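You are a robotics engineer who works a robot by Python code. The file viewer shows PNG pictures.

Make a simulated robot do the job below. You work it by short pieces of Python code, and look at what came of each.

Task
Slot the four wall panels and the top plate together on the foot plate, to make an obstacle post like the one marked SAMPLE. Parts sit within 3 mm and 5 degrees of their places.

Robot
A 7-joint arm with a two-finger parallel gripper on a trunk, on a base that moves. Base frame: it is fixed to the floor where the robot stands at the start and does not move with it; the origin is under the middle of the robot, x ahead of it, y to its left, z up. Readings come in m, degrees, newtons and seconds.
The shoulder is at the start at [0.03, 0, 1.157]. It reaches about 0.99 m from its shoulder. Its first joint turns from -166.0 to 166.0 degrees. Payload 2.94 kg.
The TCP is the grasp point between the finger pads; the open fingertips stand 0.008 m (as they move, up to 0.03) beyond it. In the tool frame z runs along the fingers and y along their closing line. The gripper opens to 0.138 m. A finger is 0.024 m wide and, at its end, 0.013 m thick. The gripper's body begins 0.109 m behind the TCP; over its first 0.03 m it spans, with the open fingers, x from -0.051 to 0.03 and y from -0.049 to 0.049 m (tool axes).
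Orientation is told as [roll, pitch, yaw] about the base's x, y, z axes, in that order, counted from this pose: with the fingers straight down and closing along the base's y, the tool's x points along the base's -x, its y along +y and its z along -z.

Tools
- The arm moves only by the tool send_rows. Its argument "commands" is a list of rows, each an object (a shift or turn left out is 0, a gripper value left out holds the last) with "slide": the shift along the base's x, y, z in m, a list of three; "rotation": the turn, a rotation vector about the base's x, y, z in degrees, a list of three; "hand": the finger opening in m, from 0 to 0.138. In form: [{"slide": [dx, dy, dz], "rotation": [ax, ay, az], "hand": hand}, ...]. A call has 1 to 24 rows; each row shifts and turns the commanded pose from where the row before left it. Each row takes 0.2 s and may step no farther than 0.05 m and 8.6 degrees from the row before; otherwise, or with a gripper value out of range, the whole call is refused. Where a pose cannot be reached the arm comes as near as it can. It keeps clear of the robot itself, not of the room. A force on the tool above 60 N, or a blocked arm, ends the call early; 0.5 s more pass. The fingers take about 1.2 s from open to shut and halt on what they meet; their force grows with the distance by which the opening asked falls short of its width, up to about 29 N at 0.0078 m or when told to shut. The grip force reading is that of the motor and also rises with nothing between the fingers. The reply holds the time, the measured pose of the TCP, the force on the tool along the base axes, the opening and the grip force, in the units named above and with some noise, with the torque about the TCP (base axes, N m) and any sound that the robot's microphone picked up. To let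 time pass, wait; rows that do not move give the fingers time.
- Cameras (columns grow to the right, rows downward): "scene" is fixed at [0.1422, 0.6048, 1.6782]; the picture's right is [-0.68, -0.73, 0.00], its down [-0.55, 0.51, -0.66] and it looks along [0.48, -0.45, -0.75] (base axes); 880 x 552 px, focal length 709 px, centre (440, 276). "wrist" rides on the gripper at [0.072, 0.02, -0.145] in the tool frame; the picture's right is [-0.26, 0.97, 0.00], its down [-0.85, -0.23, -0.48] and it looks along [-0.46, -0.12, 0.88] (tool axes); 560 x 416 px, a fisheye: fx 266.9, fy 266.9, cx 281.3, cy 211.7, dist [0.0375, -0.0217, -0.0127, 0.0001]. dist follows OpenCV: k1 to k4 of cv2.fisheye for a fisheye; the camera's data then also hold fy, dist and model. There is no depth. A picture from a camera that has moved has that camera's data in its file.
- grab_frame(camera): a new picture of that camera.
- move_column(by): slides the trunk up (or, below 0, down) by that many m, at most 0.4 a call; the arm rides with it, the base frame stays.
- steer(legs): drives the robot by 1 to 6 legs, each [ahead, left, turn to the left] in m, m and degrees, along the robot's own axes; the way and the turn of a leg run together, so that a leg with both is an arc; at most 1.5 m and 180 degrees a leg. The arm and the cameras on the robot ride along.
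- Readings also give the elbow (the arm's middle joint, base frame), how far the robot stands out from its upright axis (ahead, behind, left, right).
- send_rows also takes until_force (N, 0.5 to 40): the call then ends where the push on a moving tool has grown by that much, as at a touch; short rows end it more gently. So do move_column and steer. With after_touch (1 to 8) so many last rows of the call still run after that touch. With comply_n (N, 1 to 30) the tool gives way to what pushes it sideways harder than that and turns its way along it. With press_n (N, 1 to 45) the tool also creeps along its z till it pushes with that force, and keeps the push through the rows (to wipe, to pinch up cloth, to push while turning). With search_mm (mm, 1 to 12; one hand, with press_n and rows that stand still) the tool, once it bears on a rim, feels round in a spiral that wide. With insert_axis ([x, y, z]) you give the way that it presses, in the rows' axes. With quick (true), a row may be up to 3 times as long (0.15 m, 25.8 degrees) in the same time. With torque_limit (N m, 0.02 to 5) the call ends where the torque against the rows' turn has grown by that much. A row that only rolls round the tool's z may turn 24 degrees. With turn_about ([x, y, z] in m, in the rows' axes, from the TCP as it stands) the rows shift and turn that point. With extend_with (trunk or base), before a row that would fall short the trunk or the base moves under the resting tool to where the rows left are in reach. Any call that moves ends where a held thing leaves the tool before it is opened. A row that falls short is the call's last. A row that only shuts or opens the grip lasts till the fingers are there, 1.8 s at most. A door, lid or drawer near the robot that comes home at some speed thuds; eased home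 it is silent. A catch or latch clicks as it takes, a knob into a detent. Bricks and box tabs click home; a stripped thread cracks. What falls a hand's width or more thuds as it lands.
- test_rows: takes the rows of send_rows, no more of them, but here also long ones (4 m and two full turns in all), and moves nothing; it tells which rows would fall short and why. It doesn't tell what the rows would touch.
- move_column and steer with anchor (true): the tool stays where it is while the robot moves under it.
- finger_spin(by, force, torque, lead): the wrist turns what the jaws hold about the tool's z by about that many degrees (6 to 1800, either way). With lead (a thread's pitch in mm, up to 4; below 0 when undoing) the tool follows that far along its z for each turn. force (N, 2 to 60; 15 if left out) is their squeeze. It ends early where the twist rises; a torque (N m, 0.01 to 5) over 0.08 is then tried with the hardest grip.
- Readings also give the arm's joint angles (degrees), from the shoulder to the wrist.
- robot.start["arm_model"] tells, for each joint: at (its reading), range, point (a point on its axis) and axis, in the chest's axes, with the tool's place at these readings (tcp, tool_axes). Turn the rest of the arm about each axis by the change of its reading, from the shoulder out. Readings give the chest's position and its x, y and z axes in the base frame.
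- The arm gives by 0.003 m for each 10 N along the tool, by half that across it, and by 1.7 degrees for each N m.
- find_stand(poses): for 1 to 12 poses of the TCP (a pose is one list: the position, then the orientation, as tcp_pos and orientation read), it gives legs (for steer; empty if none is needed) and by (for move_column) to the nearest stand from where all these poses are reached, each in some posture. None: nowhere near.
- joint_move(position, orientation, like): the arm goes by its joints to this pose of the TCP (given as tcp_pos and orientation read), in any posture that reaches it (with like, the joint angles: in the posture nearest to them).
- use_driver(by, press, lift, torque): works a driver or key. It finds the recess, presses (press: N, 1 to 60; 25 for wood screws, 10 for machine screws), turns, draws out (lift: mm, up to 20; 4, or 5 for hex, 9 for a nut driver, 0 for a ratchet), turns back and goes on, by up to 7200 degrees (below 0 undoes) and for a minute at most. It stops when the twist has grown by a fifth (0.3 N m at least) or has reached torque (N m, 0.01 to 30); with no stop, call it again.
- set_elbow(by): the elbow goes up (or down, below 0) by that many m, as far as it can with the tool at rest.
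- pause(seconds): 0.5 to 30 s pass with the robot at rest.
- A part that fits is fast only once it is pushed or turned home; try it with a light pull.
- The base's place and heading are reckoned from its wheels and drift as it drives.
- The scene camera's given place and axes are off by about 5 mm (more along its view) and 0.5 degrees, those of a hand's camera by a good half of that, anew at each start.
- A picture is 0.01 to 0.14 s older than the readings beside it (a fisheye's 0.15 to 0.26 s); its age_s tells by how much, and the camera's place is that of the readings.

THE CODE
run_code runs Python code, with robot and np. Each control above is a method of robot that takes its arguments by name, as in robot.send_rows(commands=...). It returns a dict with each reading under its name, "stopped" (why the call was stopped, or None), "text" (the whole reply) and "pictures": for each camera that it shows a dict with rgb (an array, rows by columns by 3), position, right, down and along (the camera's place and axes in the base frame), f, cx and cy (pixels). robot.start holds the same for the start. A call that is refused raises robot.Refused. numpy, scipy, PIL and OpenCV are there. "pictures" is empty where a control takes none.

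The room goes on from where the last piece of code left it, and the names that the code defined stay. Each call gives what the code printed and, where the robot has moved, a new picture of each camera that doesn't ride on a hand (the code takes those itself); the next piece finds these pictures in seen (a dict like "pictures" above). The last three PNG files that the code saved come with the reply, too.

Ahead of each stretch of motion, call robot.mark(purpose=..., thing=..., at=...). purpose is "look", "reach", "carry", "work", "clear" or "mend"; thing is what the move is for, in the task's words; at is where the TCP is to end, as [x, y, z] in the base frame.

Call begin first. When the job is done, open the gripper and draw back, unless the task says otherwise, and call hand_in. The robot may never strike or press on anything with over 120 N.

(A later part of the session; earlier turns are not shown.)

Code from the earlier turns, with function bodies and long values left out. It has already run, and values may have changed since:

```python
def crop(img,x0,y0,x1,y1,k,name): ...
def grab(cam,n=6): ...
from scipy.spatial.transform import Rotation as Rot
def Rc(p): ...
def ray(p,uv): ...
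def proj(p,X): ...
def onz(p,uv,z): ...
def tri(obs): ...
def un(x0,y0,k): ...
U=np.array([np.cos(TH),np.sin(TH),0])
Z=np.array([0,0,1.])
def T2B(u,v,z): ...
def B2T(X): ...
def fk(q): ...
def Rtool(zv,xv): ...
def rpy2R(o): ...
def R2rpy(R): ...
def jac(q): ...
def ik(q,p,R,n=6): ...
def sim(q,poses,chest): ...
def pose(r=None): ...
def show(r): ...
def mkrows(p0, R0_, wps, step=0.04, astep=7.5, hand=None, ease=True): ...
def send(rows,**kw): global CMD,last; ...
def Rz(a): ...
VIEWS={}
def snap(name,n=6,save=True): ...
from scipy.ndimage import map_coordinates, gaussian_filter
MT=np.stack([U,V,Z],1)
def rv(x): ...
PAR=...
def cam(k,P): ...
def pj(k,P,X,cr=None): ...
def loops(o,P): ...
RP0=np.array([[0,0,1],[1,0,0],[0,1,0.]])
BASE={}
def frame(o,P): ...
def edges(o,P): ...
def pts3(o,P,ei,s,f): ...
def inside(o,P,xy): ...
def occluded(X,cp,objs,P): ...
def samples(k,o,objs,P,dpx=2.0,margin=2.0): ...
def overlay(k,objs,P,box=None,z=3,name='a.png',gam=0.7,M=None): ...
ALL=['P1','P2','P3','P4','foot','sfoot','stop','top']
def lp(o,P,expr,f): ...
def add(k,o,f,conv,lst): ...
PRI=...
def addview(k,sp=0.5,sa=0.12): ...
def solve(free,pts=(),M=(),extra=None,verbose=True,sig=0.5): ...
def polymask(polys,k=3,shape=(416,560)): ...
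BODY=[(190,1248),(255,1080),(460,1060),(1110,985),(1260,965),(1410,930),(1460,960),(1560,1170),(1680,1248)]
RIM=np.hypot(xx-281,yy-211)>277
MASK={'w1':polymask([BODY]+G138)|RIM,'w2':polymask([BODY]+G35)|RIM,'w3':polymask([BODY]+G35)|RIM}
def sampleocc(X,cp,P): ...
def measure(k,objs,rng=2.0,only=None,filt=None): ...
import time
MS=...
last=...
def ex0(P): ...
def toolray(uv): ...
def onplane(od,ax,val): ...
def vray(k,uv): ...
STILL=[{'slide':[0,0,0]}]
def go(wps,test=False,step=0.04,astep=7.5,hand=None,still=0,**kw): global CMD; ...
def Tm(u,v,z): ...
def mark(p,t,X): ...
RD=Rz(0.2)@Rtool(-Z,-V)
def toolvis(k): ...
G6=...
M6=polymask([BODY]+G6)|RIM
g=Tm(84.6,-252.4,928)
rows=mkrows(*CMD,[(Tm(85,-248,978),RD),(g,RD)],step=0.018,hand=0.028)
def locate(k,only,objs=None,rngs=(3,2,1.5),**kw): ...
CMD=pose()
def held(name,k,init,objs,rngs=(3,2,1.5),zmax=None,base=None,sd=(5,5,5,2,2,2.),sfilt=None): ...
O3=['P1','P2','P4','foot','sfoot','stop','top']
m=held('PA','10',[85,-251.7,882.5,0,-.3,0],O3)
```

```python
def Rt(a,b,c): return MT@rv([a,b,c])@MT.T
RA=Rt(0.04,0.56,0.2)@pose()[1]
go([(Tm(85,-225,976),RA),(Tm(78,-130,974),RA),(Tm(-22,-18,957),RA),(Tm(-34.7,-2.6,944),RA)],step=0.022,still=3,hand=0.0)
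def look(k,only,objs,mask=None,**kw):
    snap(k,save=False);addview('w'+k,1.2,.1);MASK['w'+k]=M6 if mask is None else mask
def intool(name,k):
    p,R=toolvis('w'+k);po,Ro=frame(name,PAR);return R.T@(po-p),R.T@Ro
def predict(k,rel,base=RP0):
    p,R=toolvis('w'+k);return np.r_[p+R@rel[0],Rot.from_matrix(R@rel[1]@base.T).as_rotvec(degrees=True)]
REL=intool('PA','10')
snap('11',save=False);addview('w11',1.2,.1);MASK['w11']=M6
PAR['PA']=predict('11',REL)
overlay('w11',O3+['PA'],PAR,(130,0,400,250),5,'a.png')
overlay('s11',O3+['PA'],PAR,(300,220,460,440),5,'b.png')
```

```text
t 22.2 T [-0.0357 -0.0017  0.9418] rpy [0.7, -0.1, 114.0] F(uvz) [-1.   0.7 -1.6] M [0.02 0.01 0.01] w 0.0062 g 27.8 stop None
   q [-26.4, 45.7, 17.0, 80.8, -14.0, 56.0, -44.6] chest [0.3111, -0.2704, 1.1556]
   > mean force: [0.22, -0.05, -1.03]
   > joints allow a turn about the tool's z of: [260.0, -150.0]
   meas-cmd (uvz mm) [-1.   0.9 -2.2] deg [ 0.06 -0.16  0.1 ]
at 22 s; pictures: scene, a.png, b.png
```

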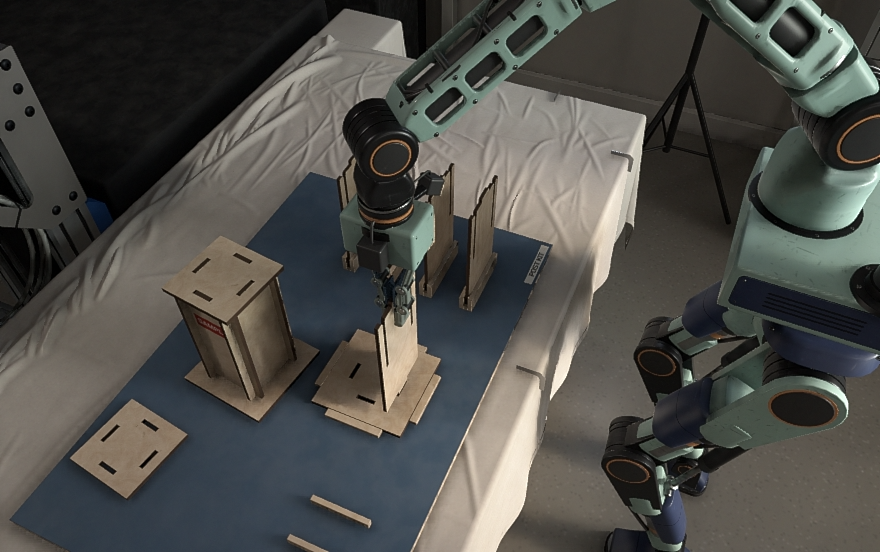

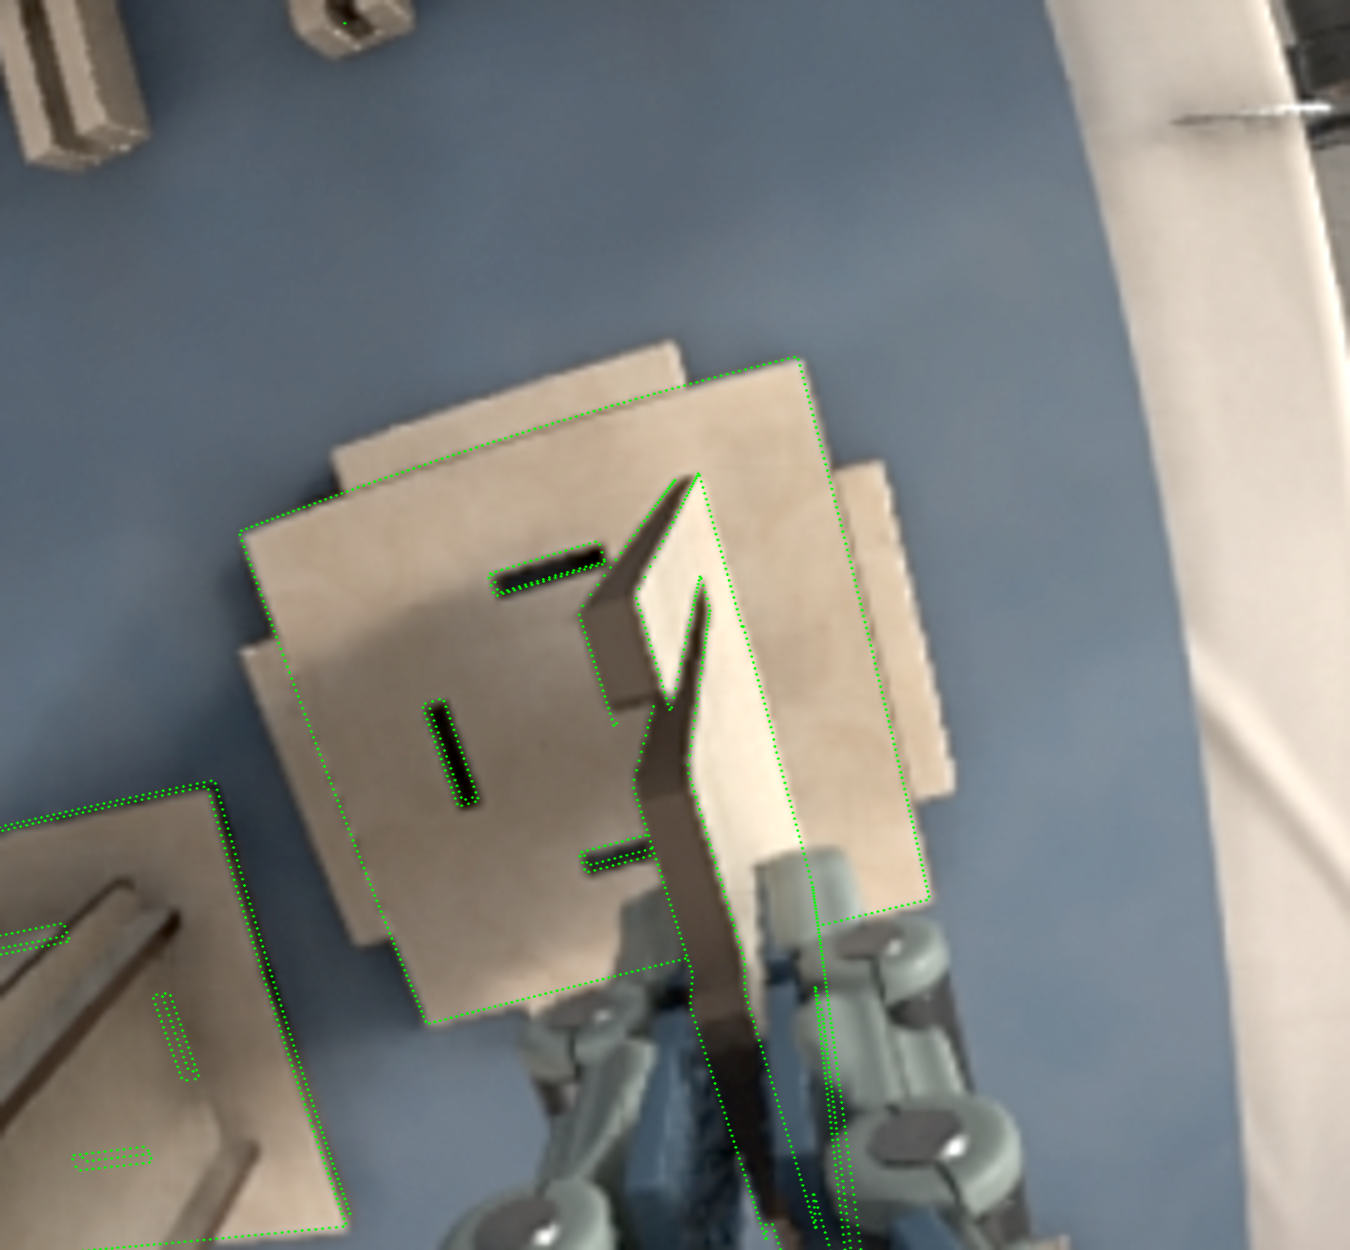

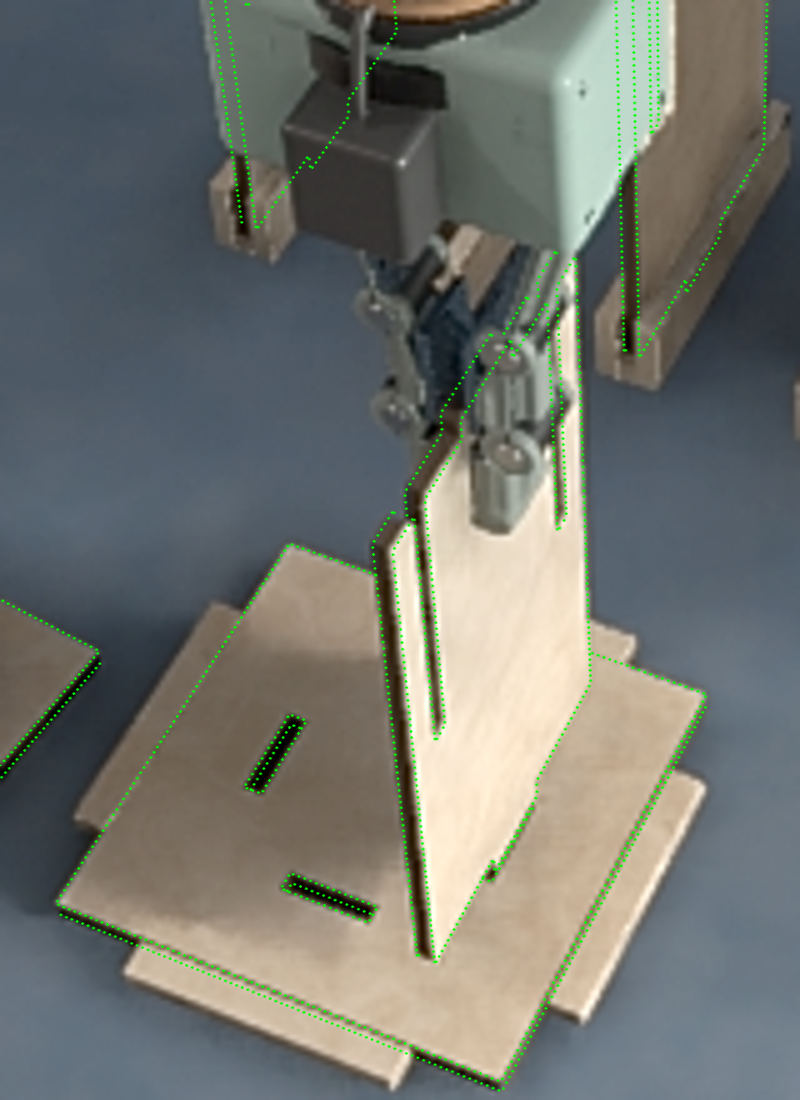

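```python
locate('w11',['foot','sfoot','stop'],O3+['PA'])
mA=held('PA','11',predict('11',REL),O3)
for k in ['w4','w5','w6','w7','w8','w9','w10','w11']: PRI['d'+k][1][:]=[.8,.8,.9,.08,.08,.08]
MS['s11']=measure('s11',O3+['PA'],1.5,only=['foot'])
use=['s0','s11','w1','w2','w4','w6','w7','w10','w11']
t0=time.time()
solve(['shape','plate','scam','wcam']+ALL+['PA']+['d'+k for k in use if k[0]=='w'],M=sum([MS[k] for k in use],[])+mA,extra=ex0,sig=0.35)
def relfoot(name,pts):
    pf,Rf=PAR['foot'][:3],rv(PAR['foot'][3:])
    for e in pts: print(name,e,(Rf.T@(lp(name,PAR,e,0)-pf)).round(2))
    print('   rot',Rot.from_matrix(Rf.T@rv(PAR[name][3:])).as_rotvec(degrees=True).round(2))
relfoot('PA',['0,-h-th','0,h']);print(time.time()-t0, toolvis('w11')[0])
```

```text
w11 d [ 1.57 -0.78 -1.94  0.    0.1  -0.09] tcp vis [-35.63  -1.6  941.42] vis-read [ 0.11  0.09 -0.38] [ 0.05  0.02 -0.05] med 0.11
PA [-36.17  -2.31 858.28   0.15   0.09   0.43] +- [0.07 0.12 0.46 0.11 0.03 0.08]
cost 14.59825089659289 295
in tool [ 0.93 -0.5  83.14] [[-1.0, -0.0001, 0.0004], [-0.0004, 0.0111, -0.9999], [0.0001, -0.9999, -0.0111]]
shape [ 55.13 200.3   15.15   7.73  39.98   3.18   5.78 100.63] +- [0.09 0.85 0.05 0.04 0.06 0.02 0.02 0.22]
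plate [75.33 58.24 15.13  3.08 15.23  3.22] +- [0.12 0.11 0.08 0.04 0.1  0.04]
scam [-1.91  0.03  2.54  0.43 -0.12 -0.15] +- [2.21 2.32 2.69 0.06 0.1  0.11]
wcam [ 0.79 -0.65 -0.03 -0.14  0.06 -0.11] +- [0.81 1.56 2.61 0.04 0.08 0.14]
P1 [ -65.01 -253.11  843.87    0.01    0.06    0.22] +- [0.74 0.82 2.94 0.04 0.04 0.15]
P2 [  10.12 -252.9   843.89    0.02   -0.05    0.18] +- [0.79 0.94 2.94 0.05 0.04 0.15]
P3 [  85.01 -252.74  843.83   -0.06   -0.03    0.18] +- [0.85 1.08 2.94 0.06 0.06 0.16]
P4 [ 160.03 -252.49  843.89   -0.02   -0.1     0.13] +- [0.91 1.23 2.94 0.04 0.05 0.15]
foot [  4.41  -3.15 742.81   0.     0.     0.17] +- [1.05 1.03 2.94 0.02 0.02 0.15]
sfoot [199.28  50.84 742.75   0.     0.    -6.9 ] +- [1.27 1.41 2.94 0.02 0.02 0.17]
stop [198.99  50.91 951.33   0.    -0.    -6.94] +- [1.27 1.41 2.9  0.02 0.02 0.17]
top [282.   245.45 742.88   0.    -0.    -7.59] +- [1.89 1.75 3.17 0.02 0.02 0.19]
PA [-37.08  -2.93 858.55   0.12   0.1    0.42] +- [1.03 0.97 2.92 0.1  0.05 0.16]
dw1 [-0.41 -0.2   0.45 -0.06  0.01 -0.09] +- [0.88 0.88 0.43 0.06 0.06 0.05]
dw2 [ 0.53  0.9   0.81 -0.39 -0.12  0.06] +- [0.5  0.53 0.39 0.05 0.05 0.05]
dw4 [-1.02  0.03  0.11  0.08 -0.04  0.06] +- [0.39 0.38 0.35 0.04 0.04 0.04]
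dw6 [ 0.18 -0.32  0.02  0.04  0.   -0.07] +- [0.39 0.38 0.35 0.04 0.04 0.04]
dw7 [-0.26 -0.12 -1.33 -0.09  0.01  0.05] +- [0.37 0.37 0.35 0.04 0.04 0.04]
dw10 [0.86 0.31 0.68 0.04 0.03 0.03] +- [0.39 0.38 0.35 0.04 0.04 0.04]
dw11 [ 0.17 -0.33 -0.91 -0.04  0.05 -0.05] +- [0.63 0.55 0.44 0.05 0.05 0.05]
cost 742.7357364756593 7796
PA 0,-h-th [-41.68   0.57   7.86]
PA 0,h [-41.32   0.14 215.89]
   rot [0.12 0.1  0.26]
3.411170244216919 [-36.4204  -2.1139 942.2237]
at 22 s; pictures: none, as the robot has not moved
```

```python
def H0(n=1,h=0.0): return [{'slide':[0,0,0],'hand':h}]*n
def rel(du,dv,dz,rot=(0,0,0),n=1,h=0.0):
    return [{'slide':(MT@np.array([du,dv,dz])/1000/n).tolist(),'rotation':(MT@np.array(rot,float)/n).tolist(),'hand':h}]*n
def do(rows,**kw):
    global CMD
    CMD=pose();return send(rows,**kw)
KN=[11]
def check(name,objs,ref,pts=('0,-h-th','0,h'),base=RP0,mask=None,**kw):
    global REL
    prev=str(KN[0]);KN[0]+=1;k=str(KN[0])
    snap(k,save=False);addview('w'+k,1.2,.08);MASK['w'+k]=M6 if mask is None else mask
    if 'dw'+prev in PAR: PAR['dw'+k]=PAR['dw'+prev].copy()
    BASE[name]=base
    PAR[name]=predict(k,REL,base)
    locate('w'+k,ref,objs+[name])
    m=held(name,k,predict(k,REL,base),objs,base=base,**kw);MS['h'+k]=m
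    REL=intool(name,k);relfoot(name,pts);return k
REL=intool('PA','11')
do(rel(1.7,-.5,-5,(0,0,-.25),2)+H0(3))
check('PA',O3,['foot','sfoot','stop'])
```

```text
t 23.3 T [-0.0327 -0.0013  0.9376] rpy [0.4, 0.4, 113.6] F(uvz) [-0.1 -0.2 -0.8] M [-0.    0.02 -0.04] w 0.0062 g 28.1 stop None
   q [-26.9, 46.4, 16.5, 80.2, -14.4, 56.0, -43.9] chest [0.3111, -0.2704, 1.1556]
   > mean force: [0.04, 0.02, -0.6]
   > joints allow a turn about the tool's z of: [260.0, -150.0]
   meas-cmd (uvz mm) [1.3 0.9 0.8] deg [-0.5  -0.3  -0.15]
w12 d [ 0.    0.74  0.81 -0.01  0.03 -0.05] tcp vis [-34.16  -1.86 937.79] vis-read [-1.45 -0.6   0.19] [ 0.1   0.1  -0.06] med 0.09
PA [-34.61  -3.34 854.03  -0.3   -0.02  -0.06] +- [0.07 0.12 0.45 0.11 0.03 0.08]
cost 14.588136520566524 290
in tool [ 1.05 -0.29 83.77] [[-1.0, -0.0001, 0.0018], [-0.0018, 0.0091, -1.0], [0.0, -1.0, -0.0091]]
PA 0,-h-th [-38.99  -0.65   3.34]
PA 0,h [-39.05   0.47 211.37]
   rot [-0.31 -0.02 -0.23]
at 23 s; pictures: scene
```

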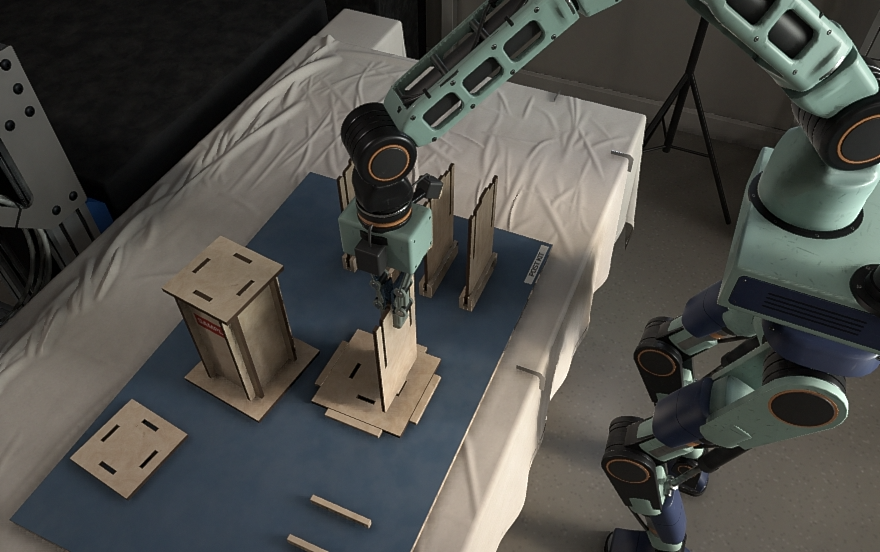

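```python
do(rel(-0.9,.4,-2,(0,0,0),1)+rel(0,0,-5,n=4)+H0(2),until_force=3)
check('PA',O3,['foot','sfoot','stop'])
```

```text
t 24.9 T [-0.0341 -0.0005  0.9305] rpy [0.5, 0.4, 113.5] F(uvz) [ 0.1  0.6 -1.3] M [ 0.05 -0.01  0.  ] w 0.0062 g 28.4 stop None
   q [-26.9, 46.8, 16.4, 80.8, -14.5, 55.1, -43.8] chest [0.3111, -0.2704, 1.1556]
   > mean force: [-0.51, 0.13, -0.63]
   > joints allow a turn about the tool's z of: [260.0, -150.0]
   meas-cmd (uvz mm) [-0.5  0.3 -0.1] deg [-0.   0.1 -0.1]
w13 d [-1.31 -0.72  1.06  0.    0.04 -0.03] tcp vis [-35.44  -1.95 931.78] vis-read [-1.3  -1.42  1.28] [ 0.14  0.02 -0.01] med 0.09
PA [-35.92  -3.35 848.18  -0.24  -0.01  -0.09] +- [0.07 0.12 0.49 0.11 0.03 0.08]
cost 14.372374229951127 275
in tool [ 1.02 -0.28 83.6 ] [[-1.0, 0.0004, 0.0013], [-0.0013, 0.0093, -1.0], [-0.0004, -1.0, -0.0093]]
PA 0,-h-th [-40.32  -0.55  -2.51]
PA 0,h [-40.36   0.36 205.52]
   rot [-0.25 -0.01 -0.25]
at 25 s; pictures: scene
```

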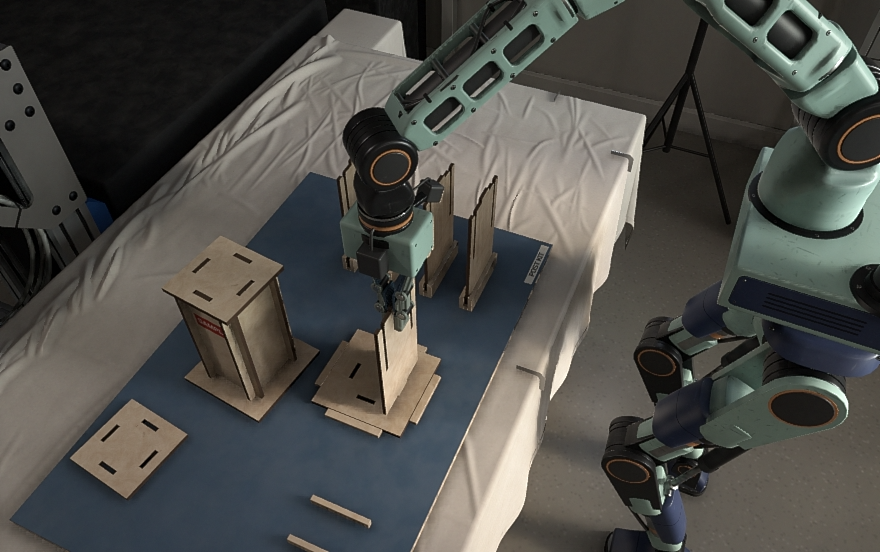

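```python
mark('work','wall panel',Tm(-34,-0.3,925))
do(rel(0.2,.3,-10,n=6)+H0(2),until_force=14)
k=check('PA',O3,['foot','sfoot','stop'])
overlay('s'+k,[],PAR,(340,320,450,440),8,'b.png')
```

```text
t 26.7 T [-0.032  -0.0036  0.9266] rpy [0.3, 0.3, 113.5] F(uvz) [-0.5 -3.6 11. ] M [0.03 0.03 0.01] w 0.0062 g 28.3 stop None
   q [-26.9, 47.4, 16.3, 80.5, -14.7, 54.6, -43.8] chest [0.3114, -0.2724, 1.156]
   > mean force: [0.96, -2.54, 11.19]
   > joints allow a turn about the tool's z of: [260.0, -150.0]
   meas-cmd (uvz mm) [ 1.9 -3.4  6.1] deg [ 0.1 -0.2  0. ]
w14 d [-0.19  0.12 -0.34  0.    0.03 -0.17] tcp vis [-33.55  -2.56 926.88] vis-read [-1.54  1.08  0.28] [ 0.16  0.05 -0.08] med 0.1
PA [-34.63  -3.85 843.87  -0.1    0.53  -0.13] +- [0.07 0.11 0.48 0.11 0.03 0.07]
cost 15.25102894852177 275
in tool [ 1.1   0.58 83.03] [[-1.0, 0.0008, 0.0009], [-0.0009, -0.0032, -1.0], [-0.0008, -1.0, 0.0032]]
PA 0,-h-th [-40.05  -0.77  -6.83]
PA 0,h [-38.13  -0.41 201.2 ]
   rot [-0.1   0.53 -0.3 ]
at 27 s; pictures: scene, b.png
```

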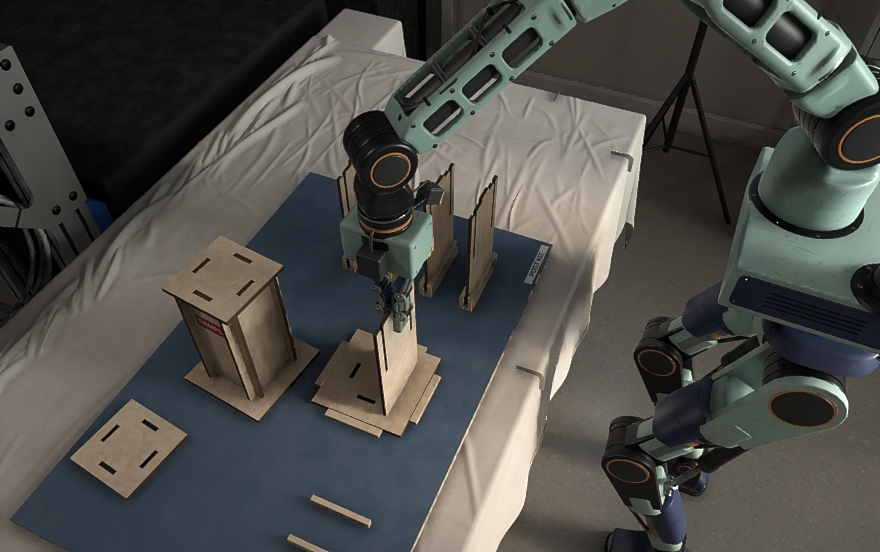

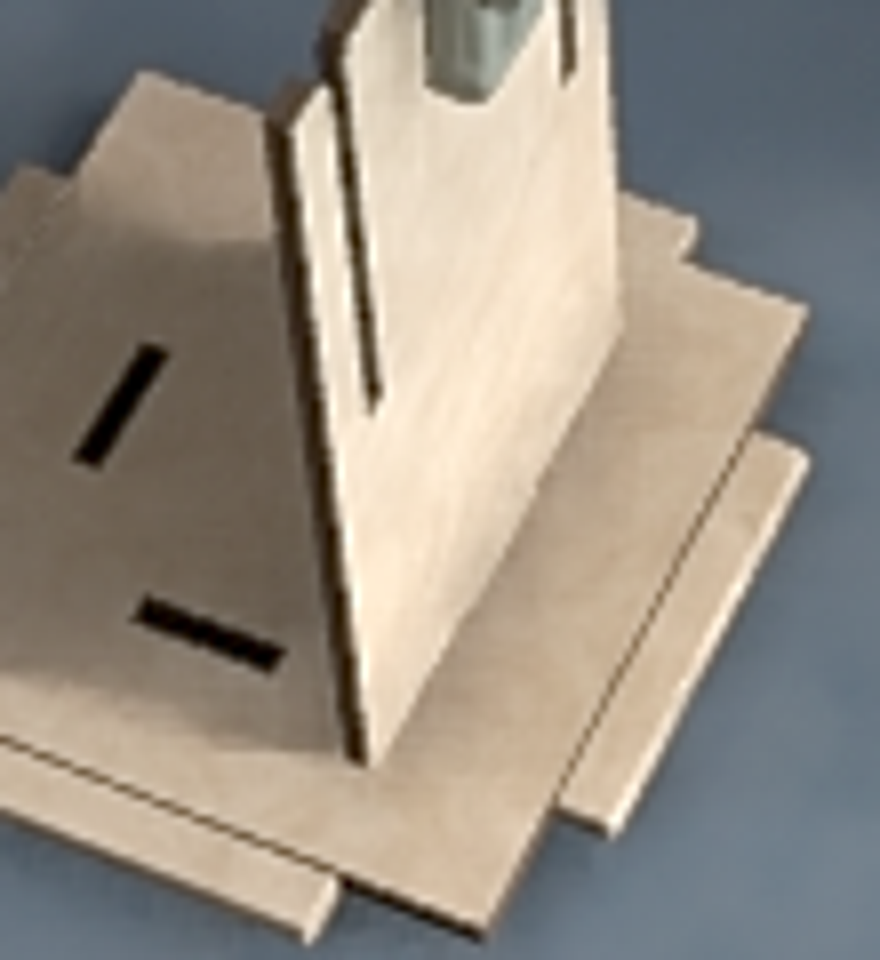

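```python
do(rel(-1.5,1.5,-3.5,n=3)+H0(3),until_force=14)
k=check('PA',O3,['foot','sfoot','stop'])
overlay('s'+k,[],PAR,(340,320,450,440),8,'b.png')
```

```text
t 28.1 T [-0.0343 -0.002   0.9272] rpy [0.1, 0.4, 113.4] F(uvz) [ 0.8 -4.9 15.5] M [-0.08  0.   -0.01] w 0.0062 g 28.3 stop None
   q [-27.4, 47.4, 16.1, 80.6, -14.9, 54.5, -43.2] chest [0.3118, -0.2723, 1.1565]
   > mean force: [1.86, -4.61, 16.72]
   > joints allow a turn about the tool's z of: [260.0, -150.0]
   meas-cmd (uvz mm) [-0.8  0.2  4.1] deg [-0.1 -0.2 -0.1]
w15 d [-0.08  0.14  0.54 -0.04 -0.03 -0.07] tcp vis [-35.05  -1.52 927.04] vis-read [-0.72  0.45 -0.16] [ 0.02  0.01 -0.08] med 0.09
PA [-35.55  -3.19 844.08  -0.37   0.06  -0.25] +- [0.07 0.11 0.48 0.11 0.03 0.07]
cost 15.248204791431126 275
in tool [ 1.12  0.33 82.97] [[-1.0, 0.0003, 0.0012], [-0.0012, 0.001, -1.0], [-0.0003, -1.0, -0.001]]
PA 0,-h-th [-40.08  -0.62  -6.61]
PA 0,h [-39.87   0.74 201.42]
   rot [-0.37  0.06 -0.41]
at 28 s; pictures: scene, b.png
```

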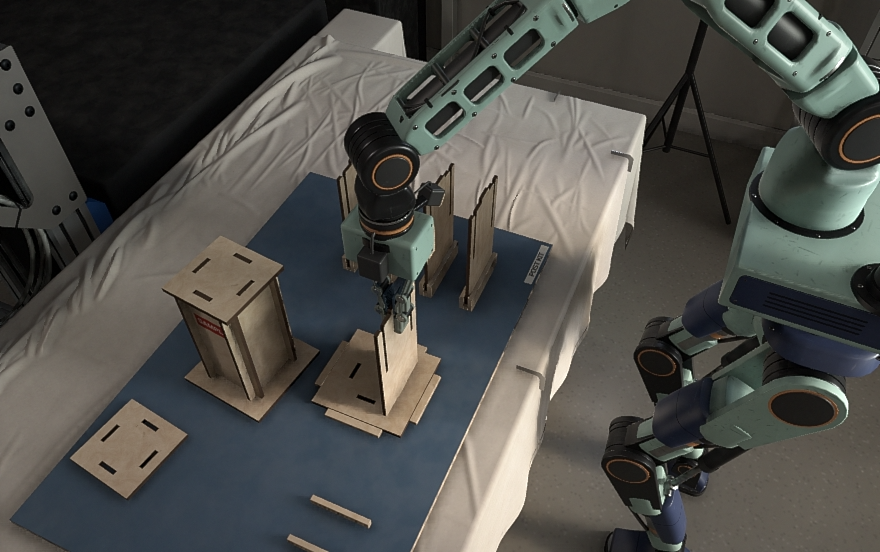

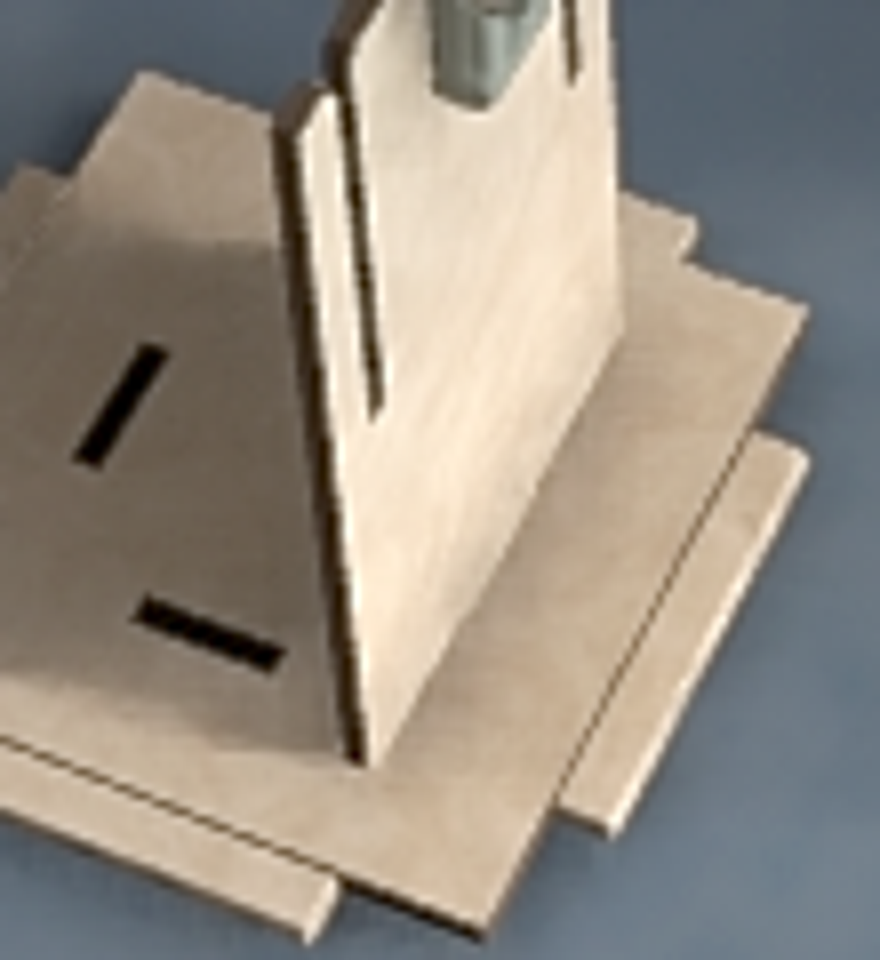

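```python
mark('clear','wall panel',Tm(-34,-2,995))
do(rel(1.0,-1.8,8.5,n=3)+H0(1)+[{'hand':0.03}]+H0(2,0.03))
M30=MASK['w3']|M6
k=check('PA',O3,['foot','sfoot','stop'],mask=M30)
```

```text
t 30.0 T [-0.034  -0.0009  0.9251] rpy [0.4, 0.1, 113.4] F(uvz) [-0.7 -0.3  0.1] M [ 0.    0.01 -0.01] w 0.03 g 0.1 stop None
   q [-26.8, 47.3, 16.4, 80.9, -14.5, 54.4, -43.7] chest [0.3126, -0.2708, 1.1572]
   > mean force: [0.2, -0.21, 0.32]
   > joints allow a turn about the tool's z of: [260.0, -150.0]
   meas-cmd (uvz mm) [ -0.7   2.8 -10.6] deg [ 0.3  0.3 -0. ]
w16 d [-0.19 -0.02  0.16 -0.04  0.01 -0.11] tcp vis [-35.15  -1.04 925.92] vis-read [-1.16 -0.12  0.82] [ 0.12  0.16 -0.  ] med 0.09
PA [-36.66  -2.64 849.25  -0.12   0.83   0.14] +- [0.14 0.26 0.76 0.26 0.07 0.18]
cost 49.024677482567334 134
in tool [ 1.63  0.76 76.68] [[-1.0, -0.0026, -0.0042], [0.0042, -0.0047, -1.0], [0.0026, -1.0, 0.0047]]
PA 0,-h-th [-42.62   0.4   -1.44]
PA 0,h [-39.63   0.86 206.58]
   rot [-0.13  0.82 -0.03]
at 30 s; pictures: scene
```

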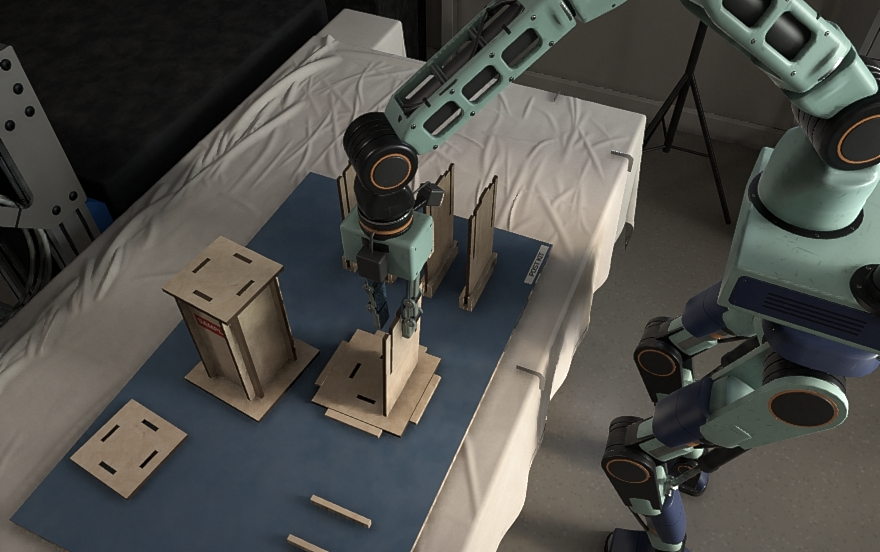

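```python
PAR['PA']=np.array([-35.55,-3.5,843.9,0,0,0.1])
overlay('w16',O3+['PA'],PAR,(170,50,390,290),5,'a.png')
overlay('s16',O3+['PA'],PAR,(330,260,450,440),7,'b.png')
```

```text
at 30 s; pictures: a.png, b.png
```

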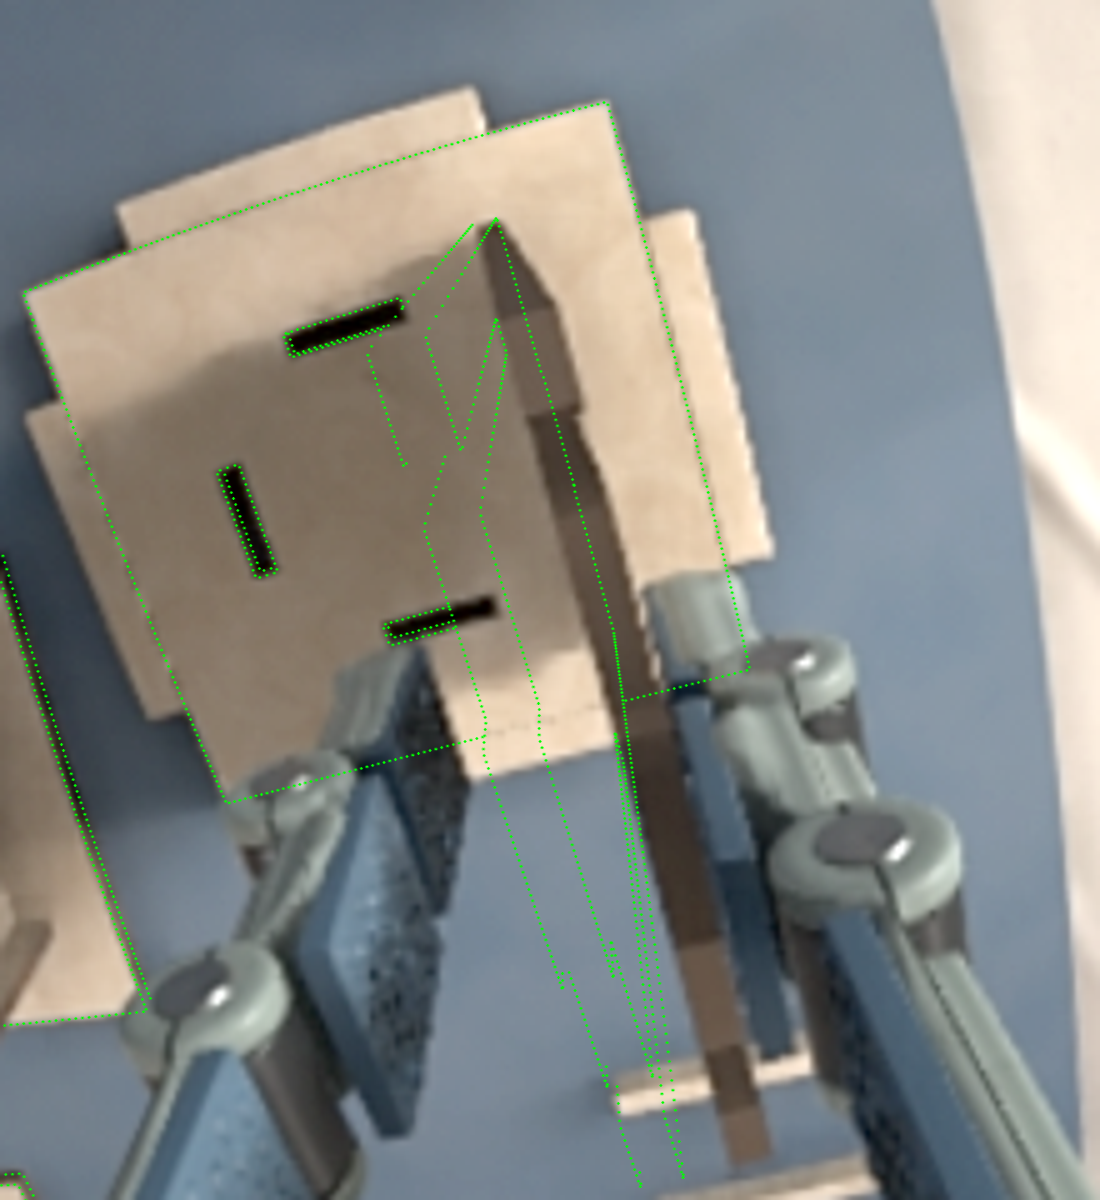

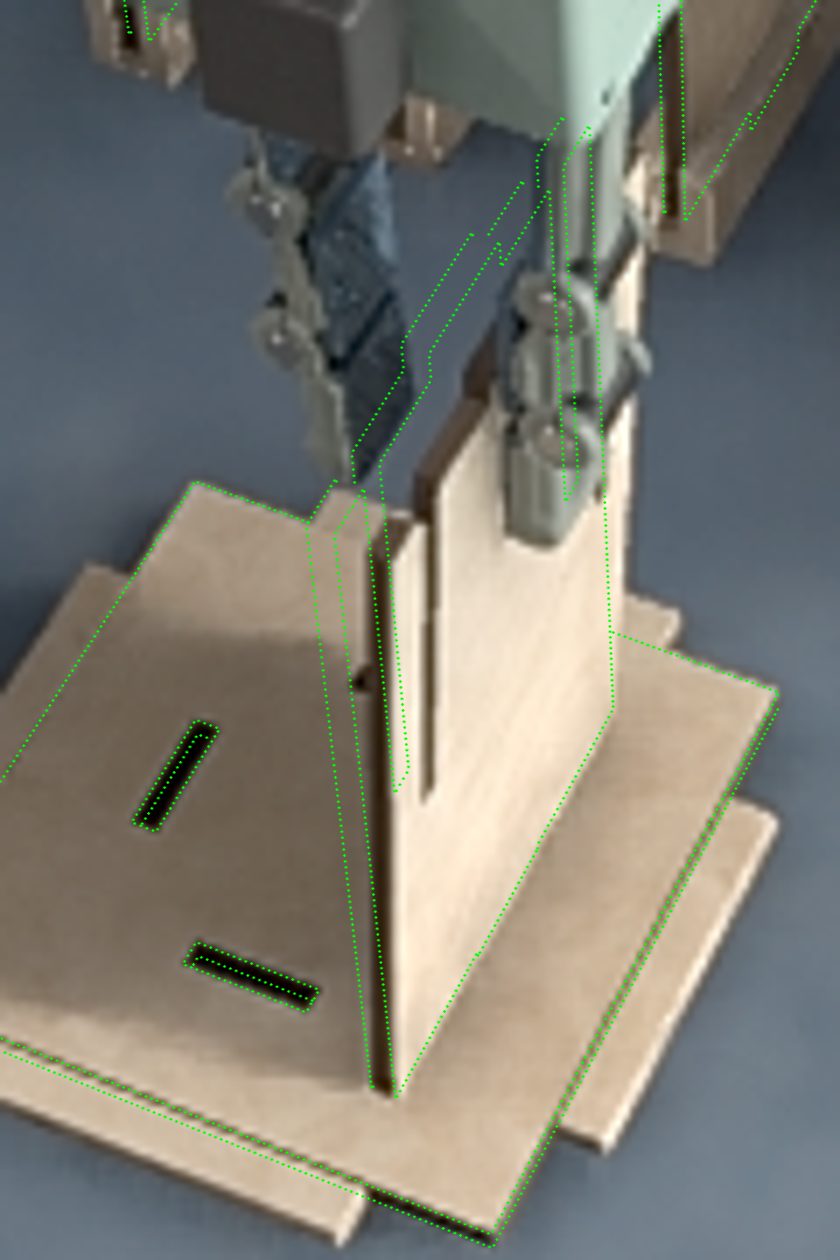

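```python
m=held('PA','16',[-41.5,-3.5,843.9,0,-3.4,0.1],O3);relfoot('PA',['0,-h-th','0,-h','0,h'])
# side of the sample's foot plate and top plate: profiles along z
def zprof(k,o,xy0,xy1,zs):
    p,R=PAR[o][:3],rv(PAR[o][3:]);out=[]
    for z in zs:
        X=np.array([p+R@np.r_[np.array(xy0)*(1-s)+np.array(xy1)*s,z] for s in np.linspace(0,1,30)]);uv=pj(k,PAR,X)
        out.append([map_coordinates(VIEWS[k]['rgb'][...,c].astype(float),[uv[:,1],uv[:,0]],order=1).mean() for c in(0,2)])
    print(k,o,np.array(out).T.round(0).astype(int))
zs=np.arange(3,-14,-1.);print(zs)
zprof('w10','sfoot',(-70,-75.3),(-45,-75.3),zs);zprof('w4','sfoot',(-70,-75.3),(-5,-75.3),zs)
zprof('s0','stop',(-58.2,-50),(-58.2,20),zs);zprof('s0','top',(-58.2,-50),(-58.2,50),zs);zprof('s0','top',(-50,58.2),(50,58.2),zs);zprof('s0','sfoot',(-50,75.3),(50,75.3),zs)
zprof('w11','stop',(-58.2,-30),(-58.2,10),zs)
overlay('s10',[],PAR,(372,215,427,285),16,'a.png')
overlay('w11',[],PAR,(0,130,240,400),5,'b.png')
overlay('s16',O3+['PA'],PAR,(365,330,435,425),12,'c.png')
```

```text
PA [-41.05  -4.51 839.37  -0.63  -3.77  -0.3 ] +- [0.13 0.3  0.94 0.27 0.05 0.1 ]
cost 32.58951859597669 240
in tool [ 3.51  5.05 86.61] [[-0.9999, -0.0115, 0.003], [-0.0039, 0.0755, -0.9971], [0.0112, -0.9971, -0.0755]]
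PA 0,-h-th [-38.37  -2.46 -11.09]
PA 0,-h [-38.88  -2.37  -3.37]
PA 0,h [-52.06  -0.07 196.48]
   rot [-0.64 -3.77 -0.46]
[  3.   2.   1.   0.  -1.  -2.  -3.  -4.  -5.  -6.  -7.  -8.  -9. -10. -11. -12. -13.]
w10 sfoot [[107 101  90  74  59  47  39  33  32  33  35  38  41  43  44  44  44]
 [ 79  75  66  53  40  32  26  24  25  29  34  38  43  47  49  50  50]]
w4 sfoot [[111 103  91  77  64  51  41  34  31  32  34  38  41  43  44  45  45]
 [ 81  75  65  54  43  34  27  24  25  29  35  41  47  52  55  56  58]]
s0 stop [[138 136 124 103  80  66  61  61  63  72  91 113 127 131 129 128 127]
 [105 104  94  74  52  39  35  35  38  46  65  86 100 104 101  99  98]]
s0 top [[123 119 106  82  57  38  29  26  26  27  29  31  32  33  34  33  33]
 [ 92  90  79  58  36  21  14  14  18  22  27  32  37  40  42  44  44]]
s0 top [[99 92 84 77 69 62 55 49 44 40 37 35 33 32 32 32 32]
 [78 72 66 60 54 48 43 38 35 32 31 30 30 30 31 33 34]]
s0 sfoot [[98 88 71 57 46 35 22 22 23 21 25 30 35 34 35 35 34]
 [74 66 52 40 32 24 14 16 20 21 26 33 40 41 42 44 44]]
w11 stop [[134 134 128  96  62  54  54  55  54  53  66 103 129 134 133 134 134]
 [101 103  98  69  38  31  33  33  32  30  41  75  98 101  99  99  99]]
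at 30 s; pictures: a.png, b.png, c.png
```

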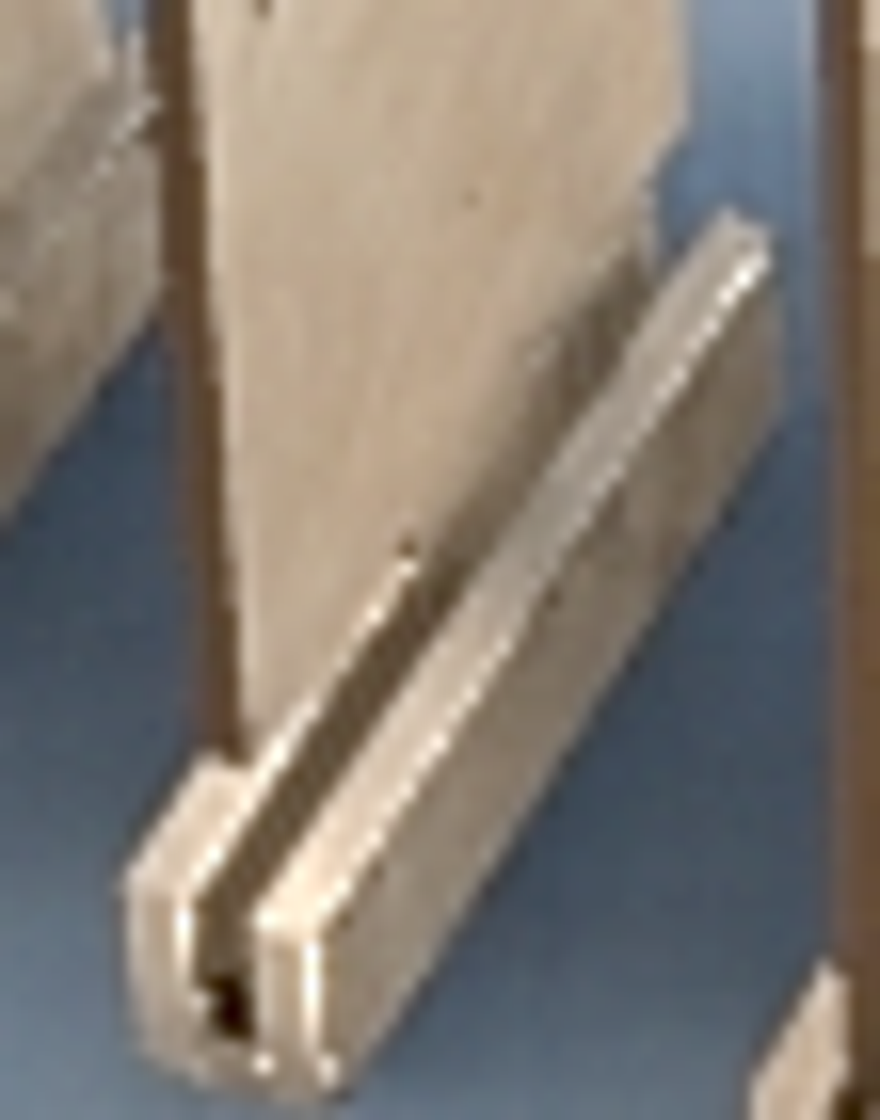

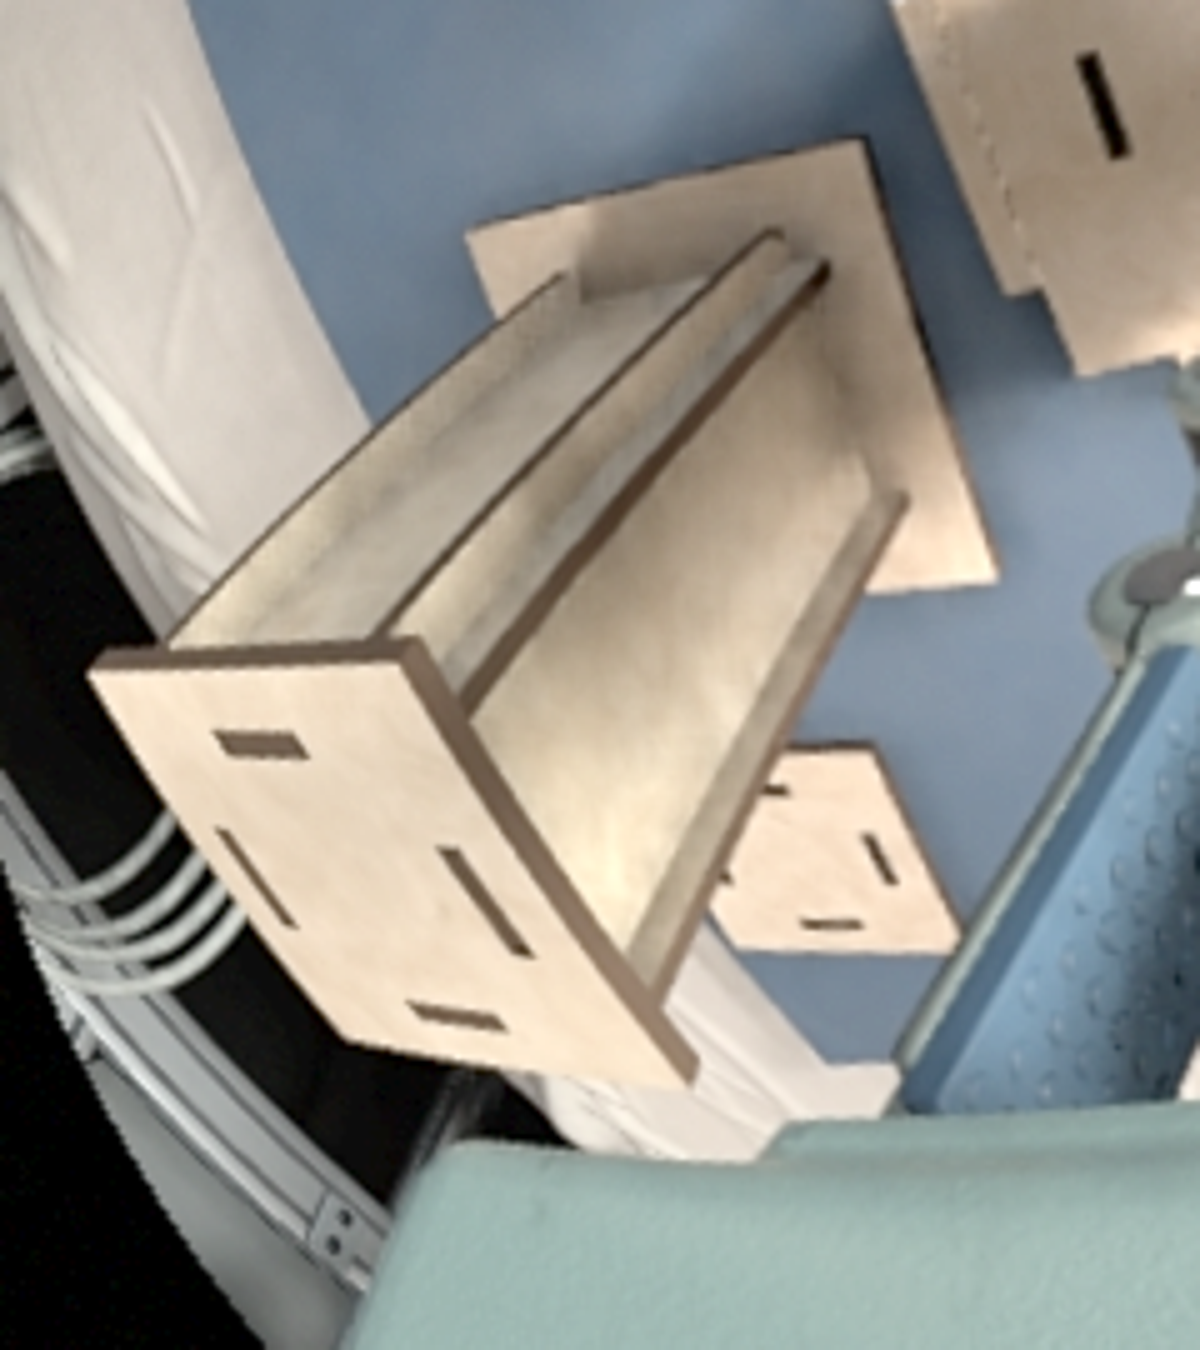

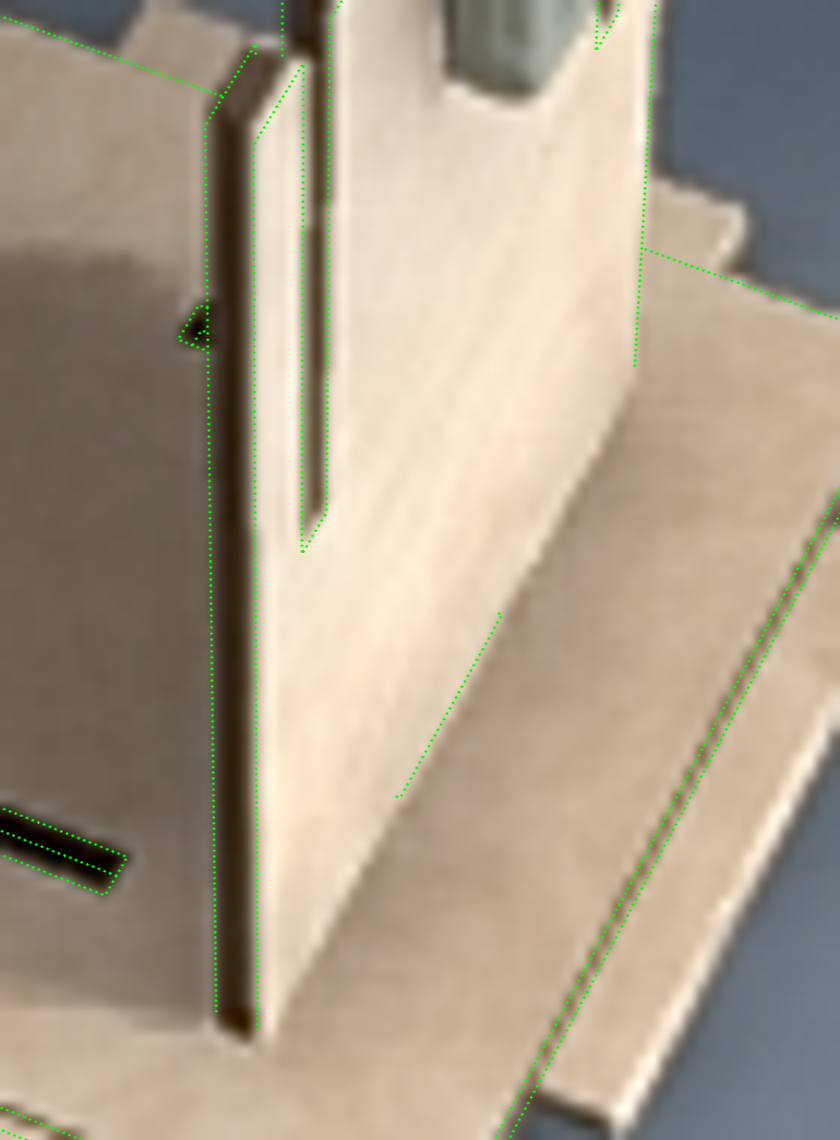

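```python
mark('mend','wall panel',pose()[0])
do([{'hand':h} for h in(0.0265,0.023,0.0195,0.016,0.0125)]+H0(5,0.0125))
snap('17',save=False);KN[0]=17;addview('w17',1.2,.08);MASK['w17']=M30
PAR['PA']=np.array([-35.55,-3.5,843.9,0,0,0.1])
locate('w17',['foot','sfoot','stop'],O3+['PA'])
overlay('w17',O3+['PA'],PAR,(170,50,390,290),5,'a.png')
overlay('s17',O3+['PA'],PAR,(330,260,450,440),7,'b.png')
```

```text
t 32.2 T [-0.0339 -0.0011  0.9254] rpy [0.4, 0.2, 113.4] F(uvz) [-0.4 -0.  -0.8] M [-0.01  0.01  0.04] w 0.0126 g 0.0 stop None
   q [-26.8, 47.3, 16.4, 80.9, -14.5, 54.4, -43.8] chest [0.3126, -0.2708, 1.1572]
   > mean force: [-0.04, -0.16, -0.07]
   > joints allow a turn about the tool's z of: [260.0, -150.0]
   meas-cmd (uvz mm) [ 0.1 -0.1  0.3] deg [-0.1  0.  -0. ]
w17 d [-0.2   0.12  0.21 -0.04  0.01 -0.11] tcp vis [-35.11  -1.06 926.16] vis-read [-1.17 -0.    0.76] [ 0.21  0.16 -0.  ] med 0.08
at 32 s; pictures: scene, a.png, b.png
```

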